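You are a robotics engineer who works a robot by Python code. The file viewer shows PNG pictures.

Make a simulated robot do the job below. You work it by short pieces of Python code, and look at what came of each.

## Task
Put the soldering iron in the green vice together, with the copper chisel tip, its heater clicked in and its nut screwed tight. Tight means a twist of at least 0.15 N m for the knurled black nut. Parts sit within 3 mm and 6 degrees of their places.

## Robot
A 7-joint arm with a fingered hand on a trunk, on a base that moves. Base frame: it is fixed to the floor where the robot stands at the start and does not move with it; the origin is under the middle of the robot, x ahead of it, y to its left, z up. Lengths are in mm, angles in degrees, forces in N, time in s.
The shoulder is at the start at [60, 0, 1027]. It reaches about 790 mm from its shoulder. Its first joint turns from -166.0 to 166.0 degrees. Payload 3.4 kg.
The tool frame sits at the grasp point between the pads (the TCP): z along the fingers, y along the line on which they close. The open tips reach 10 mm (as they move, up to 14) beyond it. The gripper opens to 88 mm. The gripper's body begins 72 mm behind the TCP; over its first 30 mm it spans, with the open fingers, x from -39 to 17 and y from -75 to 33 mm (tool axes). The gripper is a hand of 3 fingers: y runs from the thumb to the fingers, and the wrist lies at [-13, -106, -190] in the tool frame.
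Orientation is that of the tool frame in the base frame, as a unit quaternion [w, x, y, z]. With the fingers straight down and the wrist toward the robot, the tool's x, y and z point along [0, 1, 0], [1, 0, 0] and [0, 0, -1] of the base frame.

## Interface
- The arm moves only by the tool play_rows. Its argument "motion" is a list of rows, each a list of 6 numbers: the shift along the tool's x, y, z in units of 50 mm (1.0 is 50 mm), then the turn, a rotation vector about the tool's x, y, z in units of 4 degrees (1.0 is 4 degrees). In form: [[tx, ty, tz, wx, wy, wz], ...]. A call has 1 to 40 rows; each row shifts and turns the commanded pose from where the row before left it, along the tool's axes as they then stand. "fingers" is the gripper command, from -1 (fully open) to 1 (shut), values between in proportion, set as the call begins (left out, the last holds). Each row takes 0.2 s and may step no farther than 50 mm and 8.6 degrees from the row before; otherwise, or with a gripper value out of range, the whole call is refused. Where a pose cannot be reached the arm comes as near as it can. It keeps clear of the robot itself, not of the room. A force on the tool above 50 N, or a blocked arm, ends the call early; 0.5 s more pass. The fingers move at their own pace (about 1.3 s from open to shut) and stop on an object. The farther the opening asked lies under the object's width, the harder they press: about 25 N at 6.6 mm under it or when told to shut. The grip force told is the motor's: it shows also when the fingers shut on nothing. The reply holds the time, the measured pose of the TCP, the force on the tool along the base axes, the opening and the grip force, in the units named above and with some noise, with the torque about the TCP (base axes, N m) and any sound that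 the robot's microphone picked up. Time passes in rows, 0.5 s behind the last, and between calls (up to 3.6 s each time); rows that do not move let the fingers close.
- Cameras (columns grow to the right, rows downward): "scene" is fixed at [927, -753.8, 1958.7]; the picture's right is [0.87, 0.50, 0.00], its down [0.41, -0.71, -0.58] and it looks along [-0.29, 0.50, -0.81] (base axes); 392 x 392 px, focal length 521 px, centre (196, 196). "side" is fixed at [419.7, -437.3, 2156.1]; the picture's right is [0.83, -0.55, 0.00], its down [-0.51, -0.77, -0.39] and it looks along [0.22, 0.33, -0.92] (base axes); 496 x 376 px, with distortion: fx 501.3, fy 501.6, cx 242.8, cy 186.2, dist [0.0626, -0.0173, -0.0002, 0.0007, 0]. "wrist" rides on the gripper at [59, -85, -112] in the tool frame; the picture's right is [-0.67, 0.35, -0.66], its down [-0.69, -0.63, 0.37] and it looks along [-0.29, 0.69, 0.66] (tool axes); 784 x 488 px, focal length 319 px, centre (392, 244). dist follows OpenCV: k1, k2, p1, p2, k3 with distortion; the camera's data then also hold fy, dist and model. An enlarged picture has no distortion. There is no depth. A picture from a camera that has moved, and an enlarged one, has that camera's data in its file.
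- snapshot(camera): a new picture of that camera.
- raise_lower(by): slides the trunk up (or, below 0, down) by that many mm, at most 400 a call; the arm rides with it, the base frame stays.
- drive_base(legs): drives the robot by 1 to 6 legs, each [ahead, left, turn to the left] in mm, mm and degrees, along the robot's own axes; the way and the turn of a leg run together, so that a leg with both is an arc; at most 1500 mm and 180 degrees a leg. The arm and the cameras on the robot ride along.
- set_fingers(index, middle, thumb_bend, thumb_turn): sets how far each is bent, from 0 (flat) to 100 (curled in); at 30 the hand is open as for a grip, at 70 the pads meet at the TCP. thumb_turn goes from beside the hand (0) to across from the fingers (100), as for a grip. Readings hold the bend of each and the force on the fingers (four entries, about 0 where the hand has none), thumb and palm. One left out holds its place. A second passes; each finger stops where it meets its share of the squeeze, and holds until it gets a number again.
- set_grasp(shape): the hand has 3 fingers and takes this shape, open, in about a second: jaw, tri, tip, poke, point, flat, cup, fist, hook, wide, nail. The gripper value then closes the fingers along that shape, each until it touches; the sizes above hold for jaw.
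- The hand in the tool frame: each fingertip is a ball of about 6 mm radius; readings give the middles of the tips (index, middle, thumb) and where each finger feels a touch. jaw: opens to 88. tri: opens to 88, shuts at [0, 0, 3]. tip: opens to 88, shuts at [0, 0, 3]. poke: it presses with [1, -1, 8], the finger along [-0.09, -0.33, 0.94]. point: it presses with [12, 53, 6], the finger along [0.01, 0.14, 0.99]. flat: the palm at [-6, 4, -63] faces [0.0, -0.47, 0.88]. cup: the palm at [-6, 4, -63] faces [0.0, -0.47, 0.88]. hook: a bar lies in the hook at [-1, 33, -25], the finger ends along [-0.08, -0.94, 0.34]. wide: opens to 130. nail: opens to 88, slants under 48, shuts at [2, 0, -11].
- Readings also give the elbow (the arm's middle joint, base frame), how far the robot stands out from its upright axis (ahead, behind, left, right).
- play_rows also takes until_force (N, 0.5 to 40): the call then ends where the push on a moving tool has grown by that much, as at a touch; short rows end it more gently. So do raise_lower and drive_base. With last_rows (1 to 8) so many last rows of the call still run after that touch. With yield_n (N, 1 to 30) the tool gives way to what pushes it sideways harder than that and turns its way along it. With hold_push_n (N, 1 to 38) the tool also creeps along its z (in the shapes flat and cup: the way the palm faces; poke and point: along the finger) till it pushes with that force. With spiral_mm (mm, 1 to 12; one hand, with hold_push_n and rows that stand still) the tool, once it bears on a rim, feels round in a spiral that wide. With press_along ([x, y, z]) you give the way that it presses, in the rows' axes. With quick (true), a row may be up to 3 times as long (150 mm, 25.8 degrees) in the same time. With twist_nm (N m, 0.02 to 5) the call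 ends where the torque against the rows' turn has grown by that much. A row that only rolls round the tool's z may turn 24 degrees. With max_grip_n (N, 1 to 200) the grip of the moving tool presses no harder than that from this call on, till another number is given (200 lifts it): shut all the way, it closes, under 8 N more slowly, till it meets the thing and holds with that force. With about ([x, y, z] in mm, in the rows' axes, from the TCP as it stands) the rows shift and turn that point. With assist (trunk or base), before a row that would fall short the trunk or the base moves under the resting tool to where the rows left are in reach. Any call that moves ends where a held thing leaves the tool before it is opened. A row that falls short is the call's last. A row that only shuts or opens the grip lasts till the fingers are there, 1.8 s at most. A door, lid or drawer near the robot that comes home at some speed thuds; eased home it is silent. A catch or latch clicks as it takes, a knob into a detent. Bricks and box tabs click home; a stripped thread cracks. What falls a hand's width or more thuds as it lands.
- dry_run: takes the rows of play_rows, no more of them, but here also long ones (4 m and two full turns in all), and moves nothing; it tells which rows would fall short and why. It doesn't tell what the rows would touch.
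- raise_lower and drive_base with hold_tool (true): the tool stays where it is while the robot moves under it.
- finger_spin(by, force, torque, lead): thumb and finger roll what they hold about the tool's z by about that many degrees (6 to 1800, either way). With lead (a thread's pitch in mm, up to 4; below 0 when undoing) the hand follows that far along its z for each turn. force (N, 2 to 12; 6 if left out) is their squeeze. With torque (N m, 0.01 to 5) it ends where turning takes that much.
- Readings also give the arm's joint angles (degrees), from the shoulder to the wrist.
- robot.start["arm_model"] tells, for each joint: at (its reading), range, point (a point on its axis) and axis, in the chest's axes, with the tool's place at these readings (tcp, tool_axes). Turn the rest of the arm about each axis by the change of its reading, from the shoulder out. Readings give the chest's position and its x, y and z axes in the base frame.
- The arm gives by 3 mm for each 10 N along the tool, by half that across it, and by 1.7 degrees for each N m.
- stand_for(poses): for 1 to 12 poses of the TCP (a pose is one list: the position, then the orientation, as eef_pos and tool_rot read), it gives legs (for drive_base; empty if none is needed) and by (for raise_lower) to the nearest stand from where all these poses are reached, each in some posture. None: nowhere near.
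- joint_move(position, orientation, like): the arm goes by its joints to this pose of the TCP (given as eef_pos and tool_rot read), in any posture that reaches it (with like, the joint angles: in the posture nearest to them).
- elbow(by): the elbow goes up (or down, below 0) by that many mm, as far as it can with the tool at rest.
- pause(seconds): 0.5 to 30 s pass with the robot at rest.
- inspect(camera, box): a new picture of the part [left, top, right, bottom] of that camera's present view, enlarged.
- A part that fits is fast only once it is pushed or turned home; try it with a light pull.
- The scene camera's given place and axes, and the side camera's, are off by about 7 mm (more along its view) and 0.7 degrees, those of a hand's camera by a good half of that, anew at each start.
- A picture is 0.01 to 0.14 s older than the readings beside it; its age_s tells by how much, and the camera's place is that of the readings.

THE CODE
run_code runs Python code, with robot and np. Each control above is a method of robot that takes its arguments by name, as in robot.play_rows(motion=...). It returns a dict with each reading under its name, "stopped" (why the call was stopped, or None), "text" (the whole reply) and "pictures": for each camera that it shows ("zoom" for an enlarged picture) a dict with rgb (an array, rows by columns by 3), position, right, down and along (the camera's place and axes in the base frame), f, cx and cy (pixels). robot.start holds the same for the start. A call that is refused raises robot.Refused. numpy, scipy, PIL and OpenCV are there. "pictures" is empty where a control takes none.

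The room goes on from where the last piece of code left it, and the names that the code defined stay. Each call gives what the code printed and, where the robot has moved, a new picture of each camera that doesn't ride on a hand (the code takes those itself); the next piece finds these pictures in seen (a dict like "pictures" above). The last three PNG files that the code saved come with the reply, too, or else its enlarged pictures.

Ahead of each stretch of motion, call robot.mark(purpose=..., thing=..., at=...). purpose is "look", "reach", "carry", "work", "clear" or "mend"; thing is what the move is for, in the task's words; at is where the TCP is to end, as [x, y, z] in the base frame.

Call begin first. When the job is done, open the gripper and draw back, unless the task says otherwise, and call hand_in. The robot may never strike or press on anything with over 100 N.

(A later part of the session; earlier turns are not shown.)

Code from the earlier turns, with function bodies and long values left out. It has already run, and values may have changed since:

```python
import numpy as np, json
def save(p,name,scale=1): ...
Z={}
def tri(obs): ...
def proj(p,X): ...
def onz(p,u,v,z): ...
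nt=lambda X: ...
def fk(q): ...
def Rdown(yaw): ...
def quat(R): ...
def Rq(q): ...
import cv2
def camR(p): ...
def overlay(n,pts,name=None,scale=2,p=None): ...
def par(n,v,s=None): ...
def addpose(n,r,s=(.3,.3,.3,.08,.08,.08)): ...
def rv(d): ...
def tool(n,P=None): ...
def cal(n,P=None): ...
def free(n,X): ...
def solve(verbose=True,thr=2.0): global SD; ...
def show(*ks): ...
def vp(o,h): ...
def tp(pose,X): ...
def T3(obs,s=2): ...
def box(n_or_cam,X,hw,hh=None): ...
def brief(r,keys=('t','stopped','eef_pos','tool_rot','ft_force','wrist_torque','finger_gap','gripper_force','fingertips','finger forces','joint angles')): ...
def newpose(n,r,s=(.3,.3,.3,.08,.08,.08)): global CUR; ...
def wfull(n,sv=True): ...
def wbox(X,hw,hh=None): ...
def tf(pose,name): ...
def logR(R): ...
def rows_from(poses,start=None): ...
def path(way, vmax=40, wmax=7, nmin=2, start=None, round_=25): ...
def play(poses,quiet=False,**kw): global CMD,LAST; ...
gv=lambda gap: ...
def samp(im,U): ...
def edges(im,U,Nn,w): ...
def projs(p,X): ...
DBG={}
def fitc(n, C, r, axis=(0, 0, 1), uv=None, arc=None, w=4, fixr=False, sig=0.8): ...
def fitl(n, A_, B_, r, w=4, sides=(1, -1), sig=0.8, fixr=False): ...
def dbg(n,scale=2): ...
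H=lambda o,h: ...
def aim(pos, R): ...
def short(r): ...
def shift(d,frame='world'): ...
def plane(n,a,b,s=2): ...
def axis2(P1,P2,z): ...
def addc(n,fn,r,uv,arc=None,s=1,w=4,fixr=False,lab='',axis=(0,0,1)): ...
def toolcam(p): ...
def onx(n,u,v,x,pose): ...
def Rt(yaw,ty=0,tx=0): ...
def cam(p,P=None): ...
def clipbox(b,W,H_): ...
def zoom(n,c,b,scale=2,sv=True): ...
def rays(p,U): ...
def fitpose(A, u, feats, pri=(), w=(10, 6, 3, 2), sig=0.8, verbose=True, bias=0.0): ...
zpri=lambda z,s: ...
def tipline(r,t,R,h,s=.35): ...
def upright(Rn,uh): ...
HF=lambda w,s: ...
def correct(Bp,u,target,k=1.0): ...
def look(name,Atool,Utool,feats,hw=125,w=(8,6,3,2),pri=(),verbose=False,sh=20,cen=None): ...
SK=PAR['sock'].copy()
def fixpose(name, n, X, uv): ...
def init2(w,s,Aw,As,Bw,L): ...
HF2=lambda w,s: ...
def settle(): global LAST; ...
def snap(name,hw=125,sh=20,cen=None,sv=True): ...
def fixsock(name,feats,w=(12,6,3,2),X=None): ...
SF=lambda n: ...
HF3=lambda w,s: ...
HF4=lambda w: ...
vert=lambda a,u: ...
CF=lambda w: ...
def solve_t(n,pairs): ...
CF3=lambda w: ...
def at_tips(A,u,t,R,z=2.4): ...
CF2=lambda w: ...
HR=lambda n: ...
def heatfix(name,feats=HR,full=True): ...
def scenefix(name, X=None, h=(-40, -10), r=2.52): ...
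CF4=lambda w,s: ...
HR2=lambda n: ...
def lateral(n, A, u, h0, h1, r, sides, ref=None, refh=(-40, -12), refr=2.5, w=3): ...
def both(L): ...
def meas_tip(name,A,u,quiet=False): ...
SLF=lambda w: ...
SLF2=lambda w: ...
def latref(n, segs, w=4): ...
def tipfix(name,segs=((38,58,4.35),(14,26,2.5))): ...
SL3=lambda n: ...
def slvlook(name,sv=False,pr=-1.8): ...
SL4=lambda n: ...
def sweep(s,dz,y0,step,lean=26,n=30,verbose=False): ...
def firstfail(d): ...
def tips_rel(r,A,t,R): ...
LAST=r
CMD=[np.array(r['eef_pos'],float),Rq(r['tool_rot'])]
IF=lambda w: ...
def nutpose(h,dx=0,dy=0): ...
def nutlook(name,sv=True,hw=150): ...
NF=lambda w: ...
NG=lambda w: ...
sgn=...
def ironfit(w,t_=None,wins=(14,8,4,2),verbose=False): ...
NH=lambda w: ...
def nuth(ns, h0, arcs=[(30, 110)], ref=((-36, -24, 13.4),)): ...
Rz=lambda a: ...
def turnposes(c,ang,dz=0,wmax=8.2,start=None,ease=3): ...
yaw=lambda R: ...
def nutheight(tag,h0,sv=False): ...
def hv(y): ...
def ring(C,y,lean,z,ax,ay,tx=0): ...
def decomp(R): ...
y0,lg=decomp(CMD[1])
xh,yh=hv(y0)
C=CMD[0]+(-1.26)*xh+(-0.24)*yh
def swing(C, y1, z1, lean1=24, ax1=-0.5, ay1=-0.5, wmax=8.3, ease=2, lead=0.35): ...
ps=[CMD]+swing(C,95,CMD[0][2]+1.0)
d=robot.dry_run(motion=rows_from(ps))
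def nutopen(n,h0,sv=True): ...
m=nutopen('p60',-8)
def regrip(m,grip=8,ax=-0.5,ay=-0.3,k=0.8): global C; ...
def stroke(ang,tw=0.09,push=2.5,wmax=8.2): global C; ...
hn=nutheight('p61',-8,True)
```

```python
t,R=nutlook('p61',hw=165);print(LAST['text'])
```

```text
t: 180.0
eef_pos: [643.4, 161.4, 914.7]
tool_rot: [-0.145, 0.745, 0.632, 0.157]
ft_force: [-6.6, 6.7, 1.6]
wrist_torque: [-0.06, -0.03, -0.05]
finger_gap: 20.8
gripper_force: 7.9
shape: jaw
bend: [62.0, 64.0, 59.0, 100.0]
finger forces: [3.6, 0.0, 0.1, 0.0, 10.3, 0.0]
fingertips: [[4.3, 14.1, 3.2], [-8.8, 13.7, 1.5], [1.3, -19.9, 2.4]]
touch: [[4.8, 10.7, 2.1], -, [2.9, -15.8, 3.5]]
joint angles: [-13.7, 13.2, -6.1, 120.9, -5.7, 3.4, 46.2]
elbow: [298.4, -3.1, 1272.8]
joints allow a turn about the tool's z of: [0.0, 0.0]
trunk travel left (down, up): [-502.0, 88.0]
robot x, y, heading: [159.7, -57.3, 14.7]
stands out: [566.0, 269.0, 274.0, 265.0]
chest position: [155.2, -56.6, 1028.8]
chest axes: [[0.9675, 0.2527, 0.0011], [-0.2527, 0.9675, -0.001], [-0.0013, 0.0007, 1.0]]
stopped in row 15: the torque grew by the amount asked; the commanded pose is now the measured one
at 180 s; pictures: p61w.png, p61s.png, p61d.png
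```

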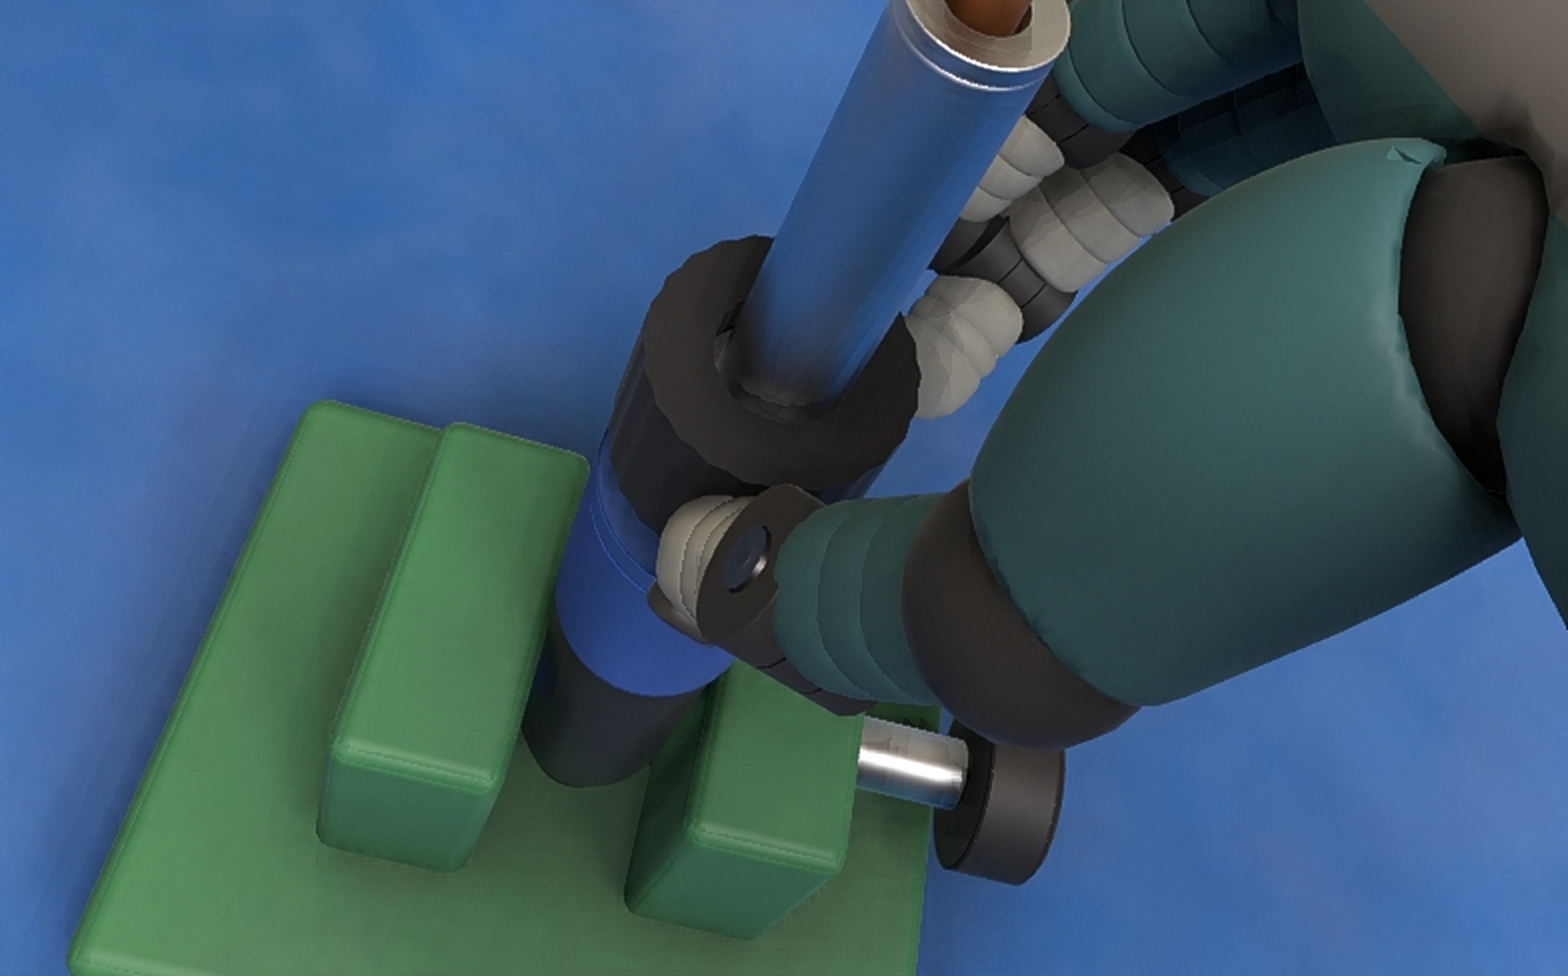

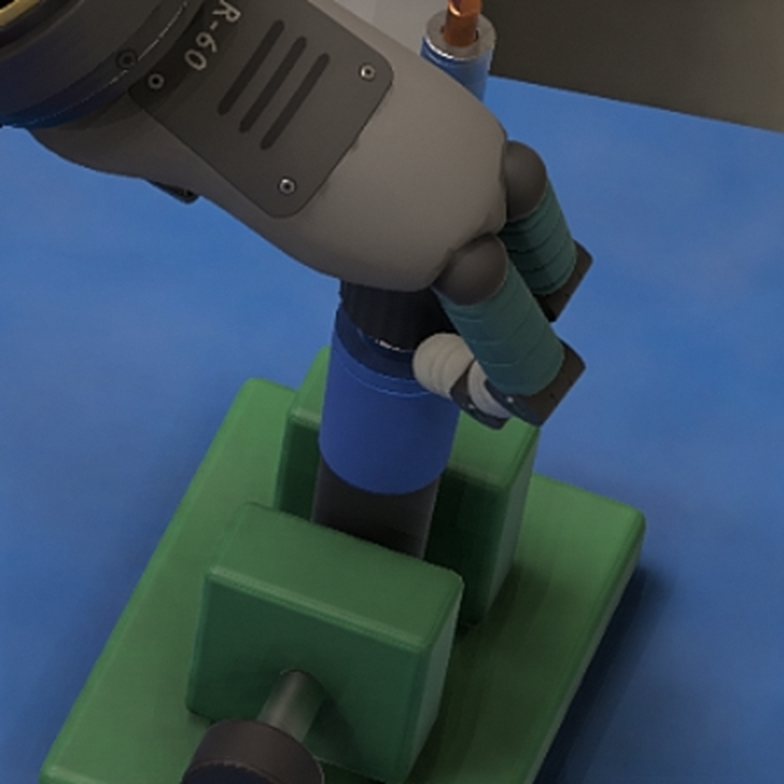

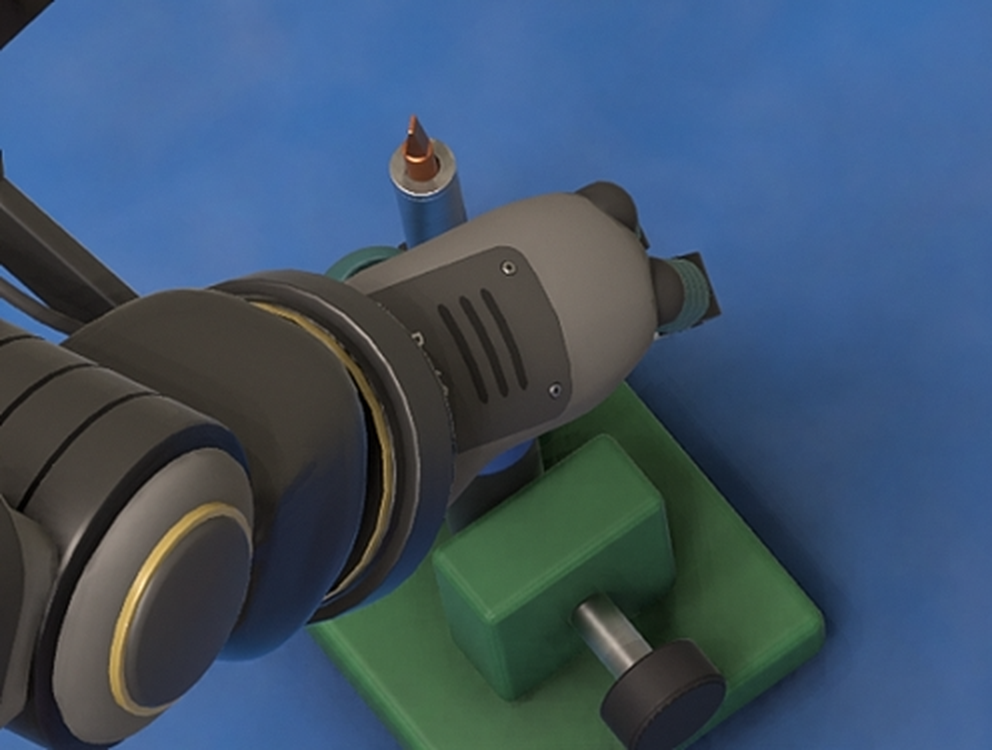

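```python
C=np.array([641.3,170.2,918.]);y0=yaw(CMD[1])
pe=ring(C,y0,24,917.8,-0.5,-0.3)
robot.mark(purpose='mend',thing='knurled black nut',at=[float(x) for x in pe[0]])
r=play([CMD]+path([pe],vmax=4,nmin=3),quiet=True,fingers=gv(40));short(r)
t,R=nutlook('p62',hw=165,sv=False)
def nutopen(n,h0,sv=True,side=True):
    t,R=tool(n);zoom(n+'v','wrist',wbox(t+[0,0,18],190),sv=False);w=n+'v'
    a0=t+(-0.5)*hv(yaw(R))[0]+(-.3)*hv(yaw(R))[1]+[0,0,-14.5]
    A1,u1=fitpose(a0,[0,0,1],[('cir',w,19.3,14.1,[(195,245),(350,40)]),('cir',w,19.3,14.1,[(70,160)]),('cir',w,0,14.1,[(135,175)])],pri=[lambda a,u:u[:2]/.004],w=(16,10,5,3),verbose=False)
    S1,_=fitpose(A1-[0,0,h0],[0,0,1],[('cir',w,65.3,6.5,[(205,250),(340,30)]),('cyl',w,40,58,6.5,(sgn,))],pri=[vert,lambda a,u:(a-A1)[:2]/.05],w=(14,8,4,2),verbose=False)
    xh,yh=hv(yaw(R));v=A1-t
    print('nut rel TCP: side %.2f along %.2f down %.2f | tilt'%(v@xh,v@yh,v[2]),u1[:2]*57.3,'| bottom h by sleeve top %.2f'%(A1[2]-S1[2]))
    if side:
        ad,_=fitpose(SK+[0,0,h0],[0,0,1],[('cir',n+'d',0,14.1,[(70,150)]),('cir',n+'d',19.3,14.1,[(170,215),(295,340)])],pri=[vert,lambda a,u:(a-SK)[:2]/.01],w=(12,8,4,3),verbose=False);print('  side camera h %.2f'%(ad[2]-SK[2]))
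    if sv:
        dbg(w)
        if side: dbg(n+'d')
    DBG.clear()
    return v@xh,v@yh,v[2],A1[2]-S1[2]
m=nutopen('p62',-8,side=False)
```

```text
err to aim [ 3.22 -0.15 -1.  ] [-0.41  0.2   0.57]
t=183.4; eef_pos=[644.9, 170.5, 916.8]; ft_force=[-0.3, -0.4, -0.5]; wrist_torque=[0.0, 0.02, -0.02]; finger_gap=38.8; gripper_force=0.0; fingertips=[[4.8, 26.0, 2.9], [-8.6, 26.2, 3.1], [0.7, -26.6, 3.5]]; finger forces=[0.0, 0.0, 0.1, 0.0, 0.1, 0.0]; bend=[52.0, 52.0, 52.0, 100.0] | stopped: None
nut rel TCP: side -1.35 along -1.73 down -13.30 | tilt [-0.02  0.02] | bottom h by sleeve top -8.18
at 183 s; pictures: scene, side, p62v_f.png
```

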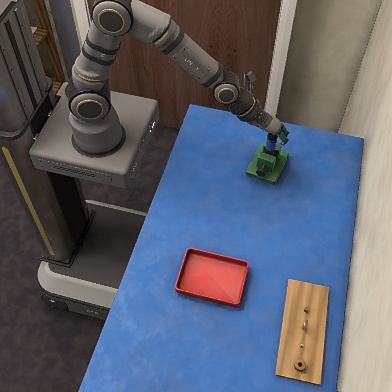

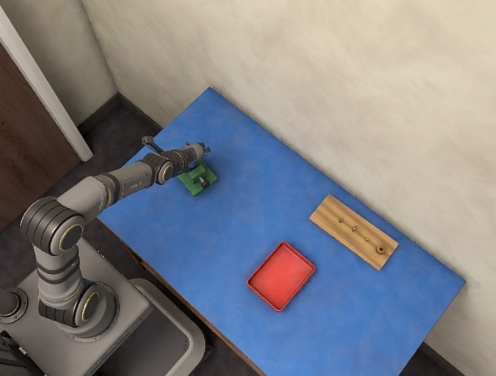

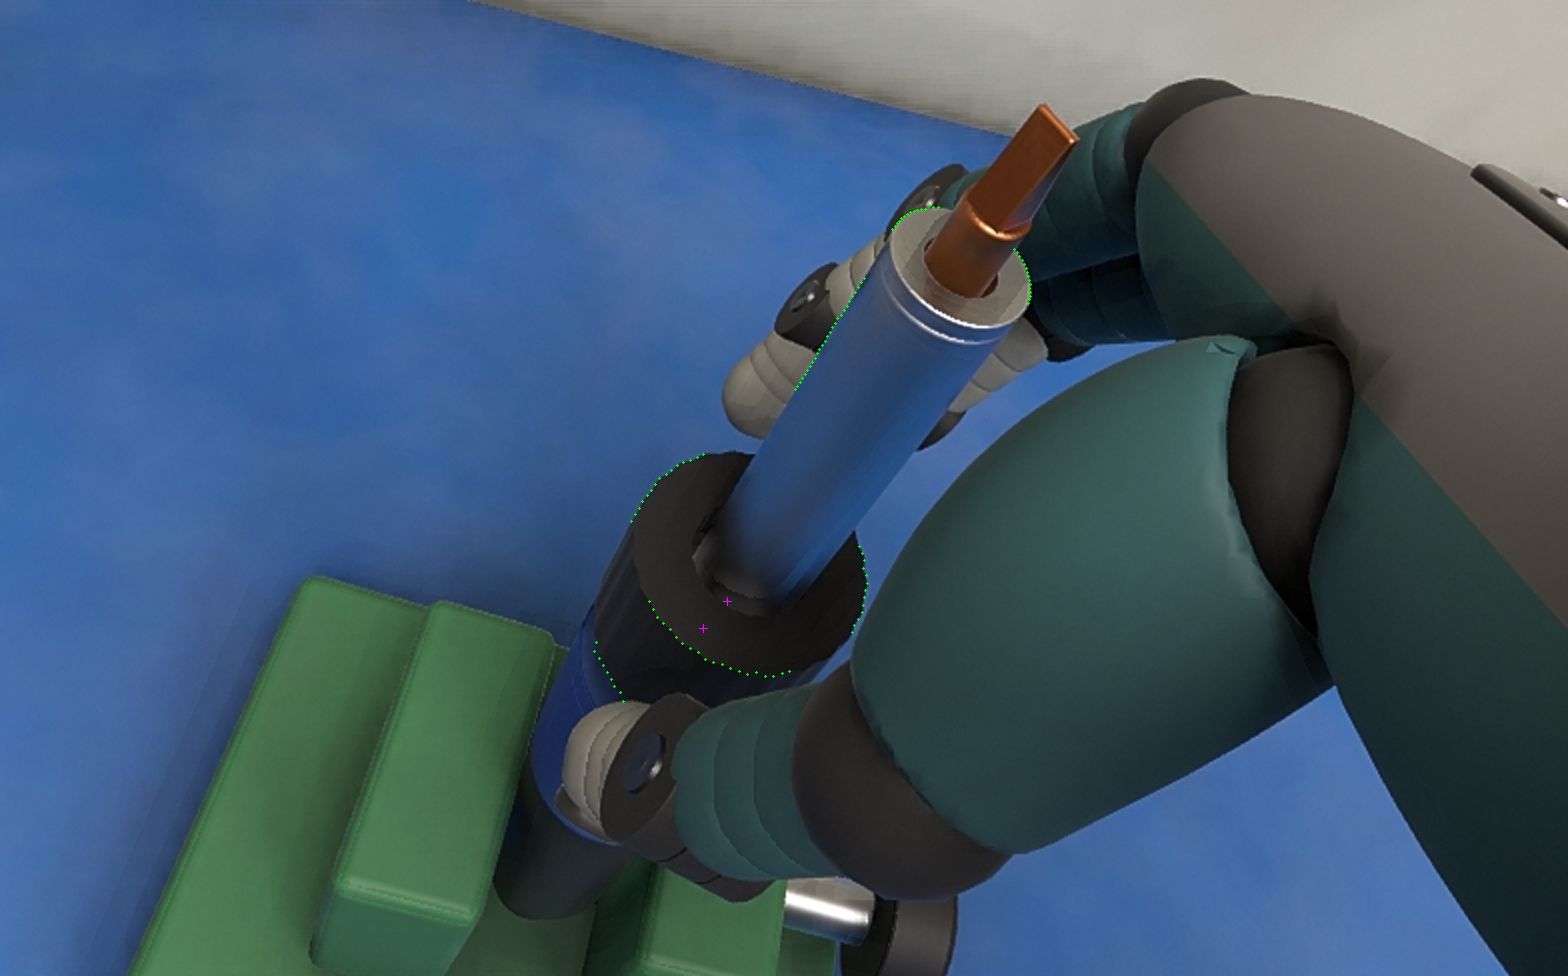

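```python
Wr=np.array([-13,-106,-190.])
def lead(ps,tau=0.075,start=None):
    allp=[start or CMD]+ps+[ps[-1]];w=np.array([p+R_@Wr for p,R_ in allp])
    out=[(p+tau*(w[k+2]-w[k])/0.4*[1,1,0],R_) for k,(p,R_) in enumerate(ps)]
    return out[:-1]+[ps[-1]] if len(ps)>=40 else out+[ps[-1]]
def regrip(m,grip=8,ax=-0.5,ay=-0.3,dn=-14.3):
    global C
    xh,yh=hv(yaw(CMD[1]));d=(m[0]-ax)*xh+(m[1]-ay)*yh+np.array([0,0,m[2]-dn]);p1=CMD[0]+d
    C=p1+ax*xh+ay*yh
    robot.mark(purpose='work',thing='knurled black nut',at=[float(x) for x in p1])
    r=play([(p1,CMD[1])]*5,quiet=True,fingers=1,max_grip_n=grip);short(r);return r
def stroke(ang,tw=0.1,wmax=5.5,pitch=2.5,**kw):
    global C
    p0,R0=CMD;cl=R0.T@(C-p0);ps=lead(turnposes(C,ang,ang/360*pitch,wmax=wmax,ease=2))
    r=play(ps,quiet=True,twist_nm=tw,**kw);short(r)
    C=CMD[0]+CMD[1]@cl;print('yaw',yaw(CMD[1]),r['joint angles']);return r
r=regrip(m)
r=stroke(-122-yaw(CMD[1]))
hn=nutheight('p63',-9,True);print('nut bottom h',hn)
t,R=nutlook('p63',hw=165,sv=False);save(Z['p63w'],'p63w.png',2)
```

```text
err to aim [ 1.77  0.27 -2.8 ] [-0.51  0.11  0.64]
t=185.0; eef_pos=[641.9, 170.3, 916.0]; ft_force=[1.6, 0.4, 0.2]; wrist_torque=[-0.02, -0.03, 0.01]; finger_gap=22.4; gripper_force=6.1; fingertips=[[5.9, 14.7, 3.1], [-9.2, 15.7, 4.6], [0.6, -19.7, 1.5]]; finger forces=[3.2, 3.1, 0.0, 0.1, 4.3, 0.1]; bend=[62.0, 61.0, 58.0, 100.0] | stopped: None
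   > mean force: [0.34, 0.25, 0.29]
   > touch: [[3.8, 11.3, 1.9], [-8.2, 12.7, 4.0], [-0.7, -13.9, 1.8]]
  err to aim [ 2.38 -2.37 -2.41] [-0.36  0.01  0.74]
t=190.7; eef_pos=[642.4, 166.7, 915.6]; ft_force=[1.6, -2.4, 0.6]; wrist_torque=[-0.03, 0.01, 0.06]; finger_gap=20.9; gripper_force=8.1; fingertips=[[4.5, 14.0, 2.8], [-8.9, 14.7, 3.2], [3.2, -18.4, 2.6]]; finger forces=[3.7, 4.7, 0.0, 0.0, 7.1, 0.1]; bend=[63.0, 62.0, 60.0, 99.0] | stopped: None
   > touch: [[4.5, 10.7, 2.0], [-7.5, 10.8, 2.8], [2.1, -14.3, 2.1]]
yaw -122.0 [-53.6, 69.7, -65.7, 55.9, 19.0, 99.2, 147.4]
nut bottom h -8.03053972912403
at 191 s; pictures: scene, side, p63n_f.png, p63w.png
```

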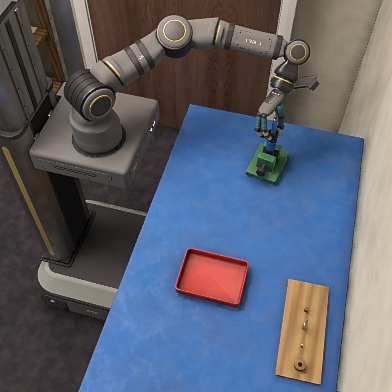

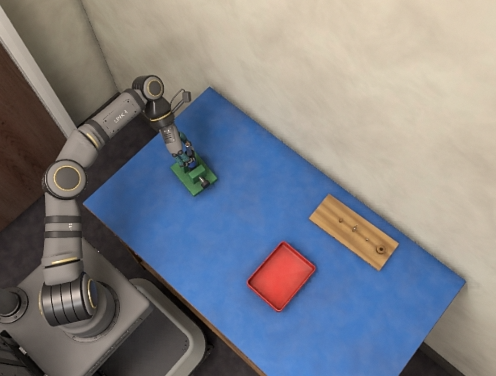

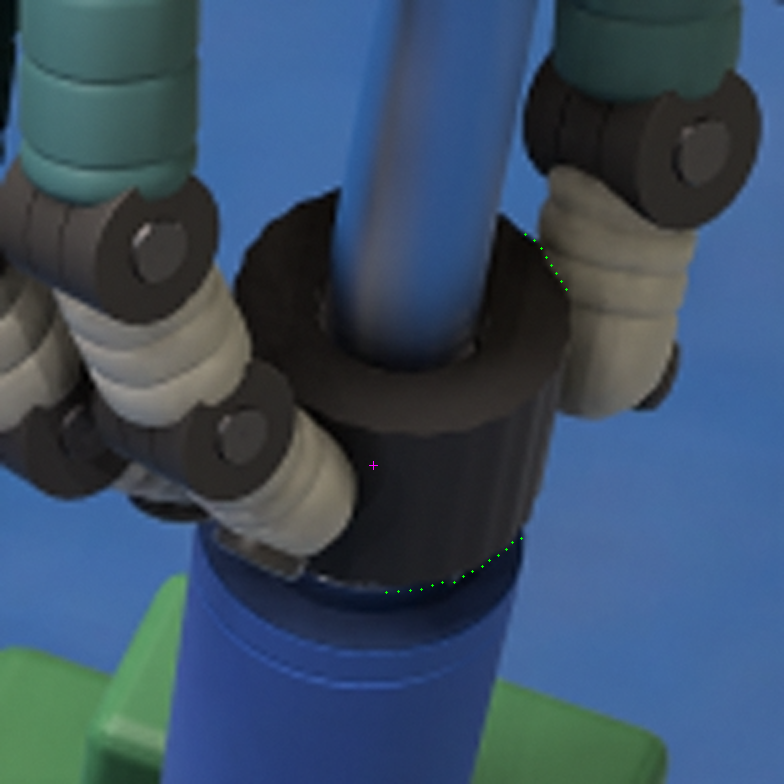

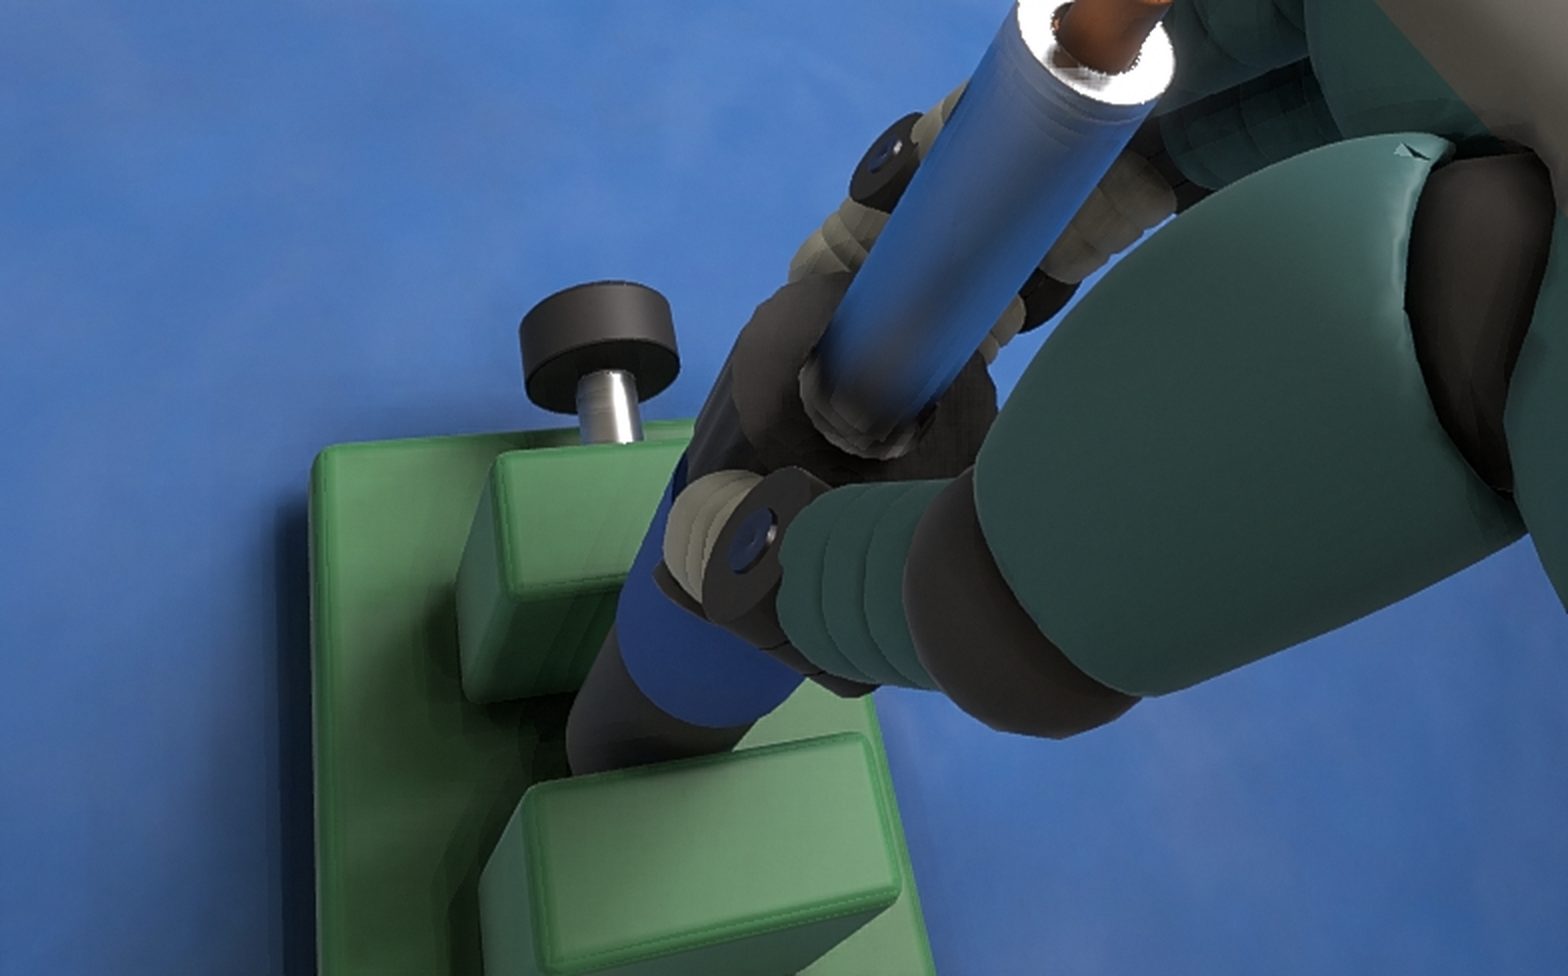

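```python
NPOSE=[64]
def back(y1=92,dz=0.0,h0=-8,sv=False):
    ps=[CMD]+lead(swing(C,y1,CMD[0][2]+dz,ay1=-0.3,wmax=7.5))
    robot.mark(purpose='reach',thing='knurled black nut',at=[float(x) for x in ps[-1][0]])
    r=play(ps,quiet=True,fingers=gv(42));short(r)
    n='p%d'%NPOSE[0];NPOSE[0]+=1;nutlook(n,hw=165,sv=False);return nutopen(n,h0,sv=sv)
m=back(h0=-8.3,sv=True)
if abs(m[0]+.5)<3.5 and abs(m[1]+.3)<3.5 and abs(m[2]+14.3)<3:
    r=regrip(m,grip=12)
    r=stroke(-212,tw=0.14,wmax=5.7,pitch=1.3)
    n='p%d'%NPOSE[0];NPOSE[0]+=1;newpose(n,LAST);hn=nutheight(n,-9,True);print('nut bottom h',hn)
```

```text
err to aim [ 3.46 -1.07 -1.61] [-0.39 -0.11  0.54]
t=198.7; eef_pos=[642.7, 168.8, 916.4]; ft_force=[-0.4, 0.2, -0.2]; wrist_torque=[0.02, -0.02, -0.03]; finger_gap=41.5; gripper_force=0.1; fingertips=[[5.6, 26.8, 3.3], [-8.7, 26.8, 2.7], [-0.7, -28.7, 2.9]]; finger forces=[0.0, 0.0, 0.0, 0.0, 0.0, 0.0]; bend=[51.0, 51.0, 53.0, 100.0] | stopped: None
nut rel TCP: side 1.07 along 1.43 down -13.99 | tilt [-0.03 -0.08] | bottom h by sleeve top -7.97
  side camera h -7.58
  err to aim [ 3.09 -0.34 -1.22] [-0.39 -0.11  0.54]
t=200.3; eef_pos=[640.7, 171.2, 917.1]; ft_force=[-1.2, 0.2, 0.7]; wrist_torque=[0.0, 0.02, -0.02]; finger_gap=22.4; gripper_force=8.1; fingertips=[[5.1, 15.0, 2.7], [-9.0, 16.0, 2.3], [-1.4, -18.6, 1.7]]; finger forces=[4.6, 3.4, 0.1, 0.0, 7.5, 0.1]; bend=[62.0, 61.0, 59.0, 100.0] | stopped: None
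   > mean force: [-0.32, 0.62, 0.08]
   > touch: [[3.3, 11.6, 2.8], [-7.3, 12.6, 3.1], [-0.6, -14.2, 1.6]]
  err to aim [ 4.8  -3.75 -1.36] [-0.56 -0.56  0.66]
t=209.7; eef_pos=[643.2, 167.0, 916.2]; ft_force=[6.2, -3.2, 0.4]; wrist_torque=[0.01, 0.01, -0.01]; finger_gap=20.0; gripper_force=12.1; fingertips=[[4.7, 14.3, 3.3], [-9.5, 15.9, 1.8], [0.7, -16.4, 2.2]]; finger forces=[6.6, 5.3, 0.0, 0.0, 10.7, 0.0]; bend=[63.0, 62.0, 61.0, 100.0] | stopped: None
   > touch: [[3.0, 10.8, 2.4], [-7.3, 12.0, 2.3], [-0.3, -14.5, 1.4]]
yaw -120.00000000000001 [-55.7, 70.3, -68.4, 58.1, 20.5, 97.4, 145.2]
nut bottom h -7.816315064760147
at 210 s; pictures: scene, side, p64v_f.png, p64d_f.png, p65n_f.png
```

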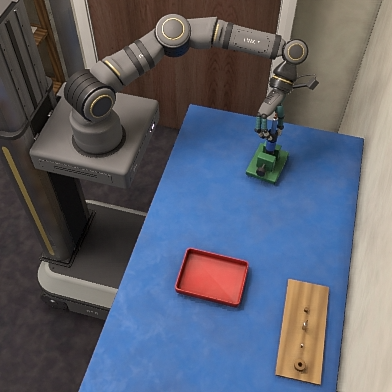

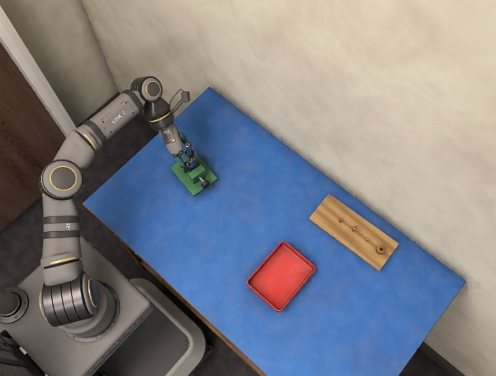

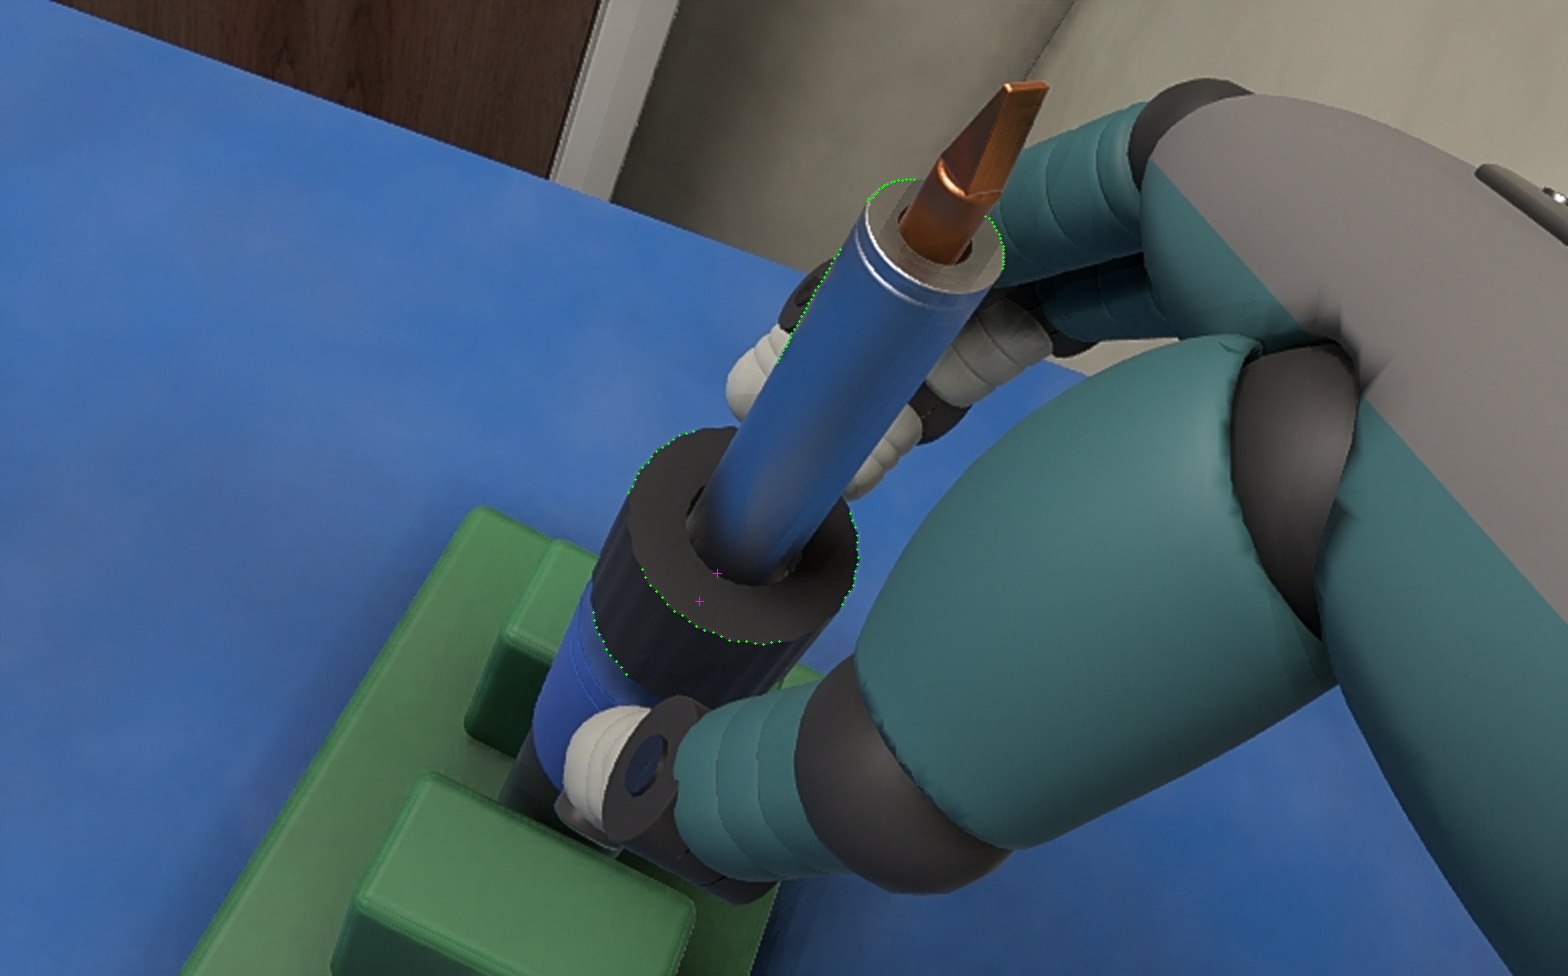

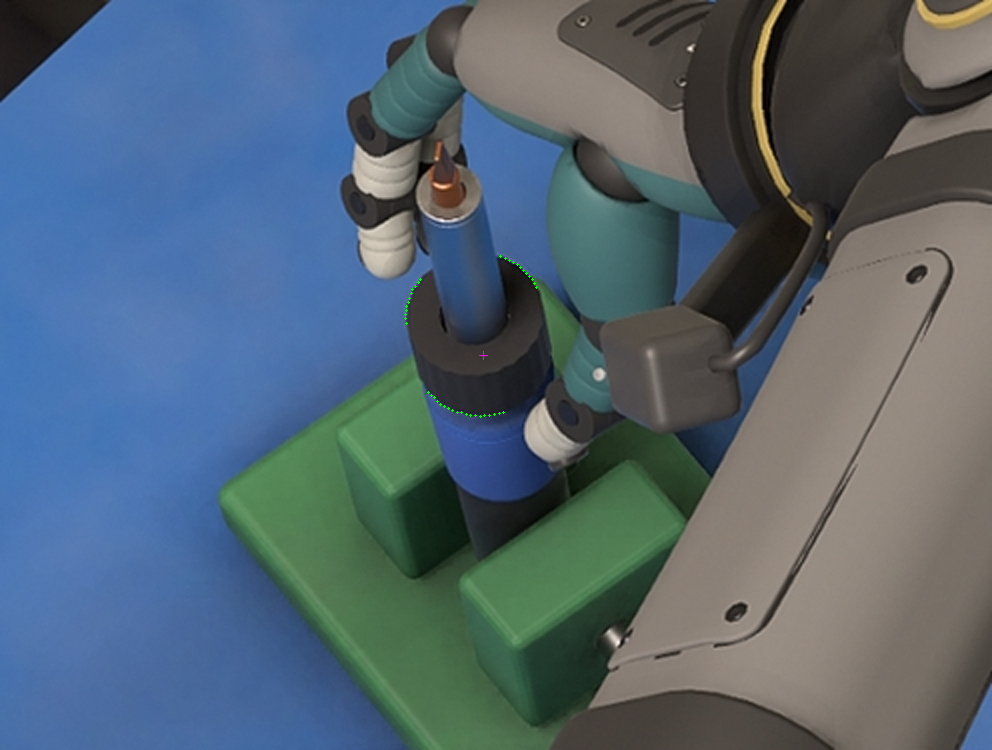

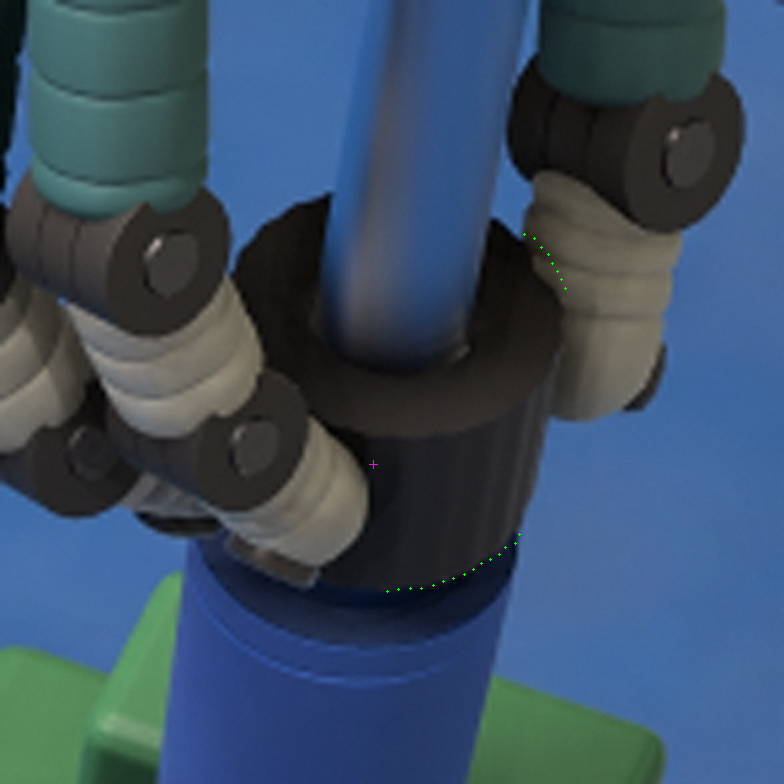

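```python
t,R=nutlook('p65',hw=165,sv=False)
def corr(n1,n2,rect):
    # shift of the picture n2 against n1 in a part (same zoom box)
    a,b=[cv2.cvtColor(np.asarray(Z[n]['rgb']).astype(np.uint8),cv2.COLOR_RGB2GRAY).astype(np.float32) for n in(n1,n2)]
    x0,y0,x1,y1=rect;M=np.eye(2,3,dtype=np.float32);mask=np.zeros(a.shape,np.uint8);mask[y0:y1,x0:x1]=1
    _,M=cv2.findTransformECC(a,b,M,cv2.MOTION_TRANSLATION,(3,100,1e-5),mask,3);return M[:,2]
for nm,rect in(('vice left',(5,290,75,385)),('vice right',(265,330,345,390)),('handle',(85,310,260,385)),('sleeve',(160,5,258,90))):
    print(nm,corr('p59n','p63n',rect)/6.67,corr('p59n','p65n',rect)/6.67)
zoom('q5s','scene',box('scene',SK+[0,0,-70],40));save(Z['p65w'],'p65w.png',2)
w='p65w';a0=t+[0,0,-14.3]
for w,pn in(('p59w','p59'),('p63w','p63'),('p65w','p65')):
    tt,RR=tool(pn);xh,yh=hv(yaw(RR));a0=tt+[0,0,-14.3]
    A1,u1=fitpose(a0,[0,0,1],[('cir',w,19.3,14.1,[(205,235),(5,25)]),('cyl',w,3,16,14.1,(sgn,))],pri=[vert,zpri(a0[2],.3)],w=(16,10,5,3),verbose=False);v=A1-tt;print(pn,v@xh,v@yh,v[2])
dbg('p65w');DBG.clear()
```

```text
vice left [ 0.06 -0.  ] [-0.19 -0.14]
vice right [-0.03 -0.01] [-0.24 -0.16]
handle [-0.02  0.01] [-0.35 -0.22]
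sleeve [ 0.4  -1.69] [-1.23  2.44]
p59 -1.797753673476517 -0.894436532302556 -14.30861604292329
p63 -1.7416942962006137 -0.5345369183919251 -14.348153623558574
p65 0.5236734991930985 -11.519211850533384 -14.299288184221837
at 210 s; pictures: q5s.png, p65w.png, p65w_f.png
```

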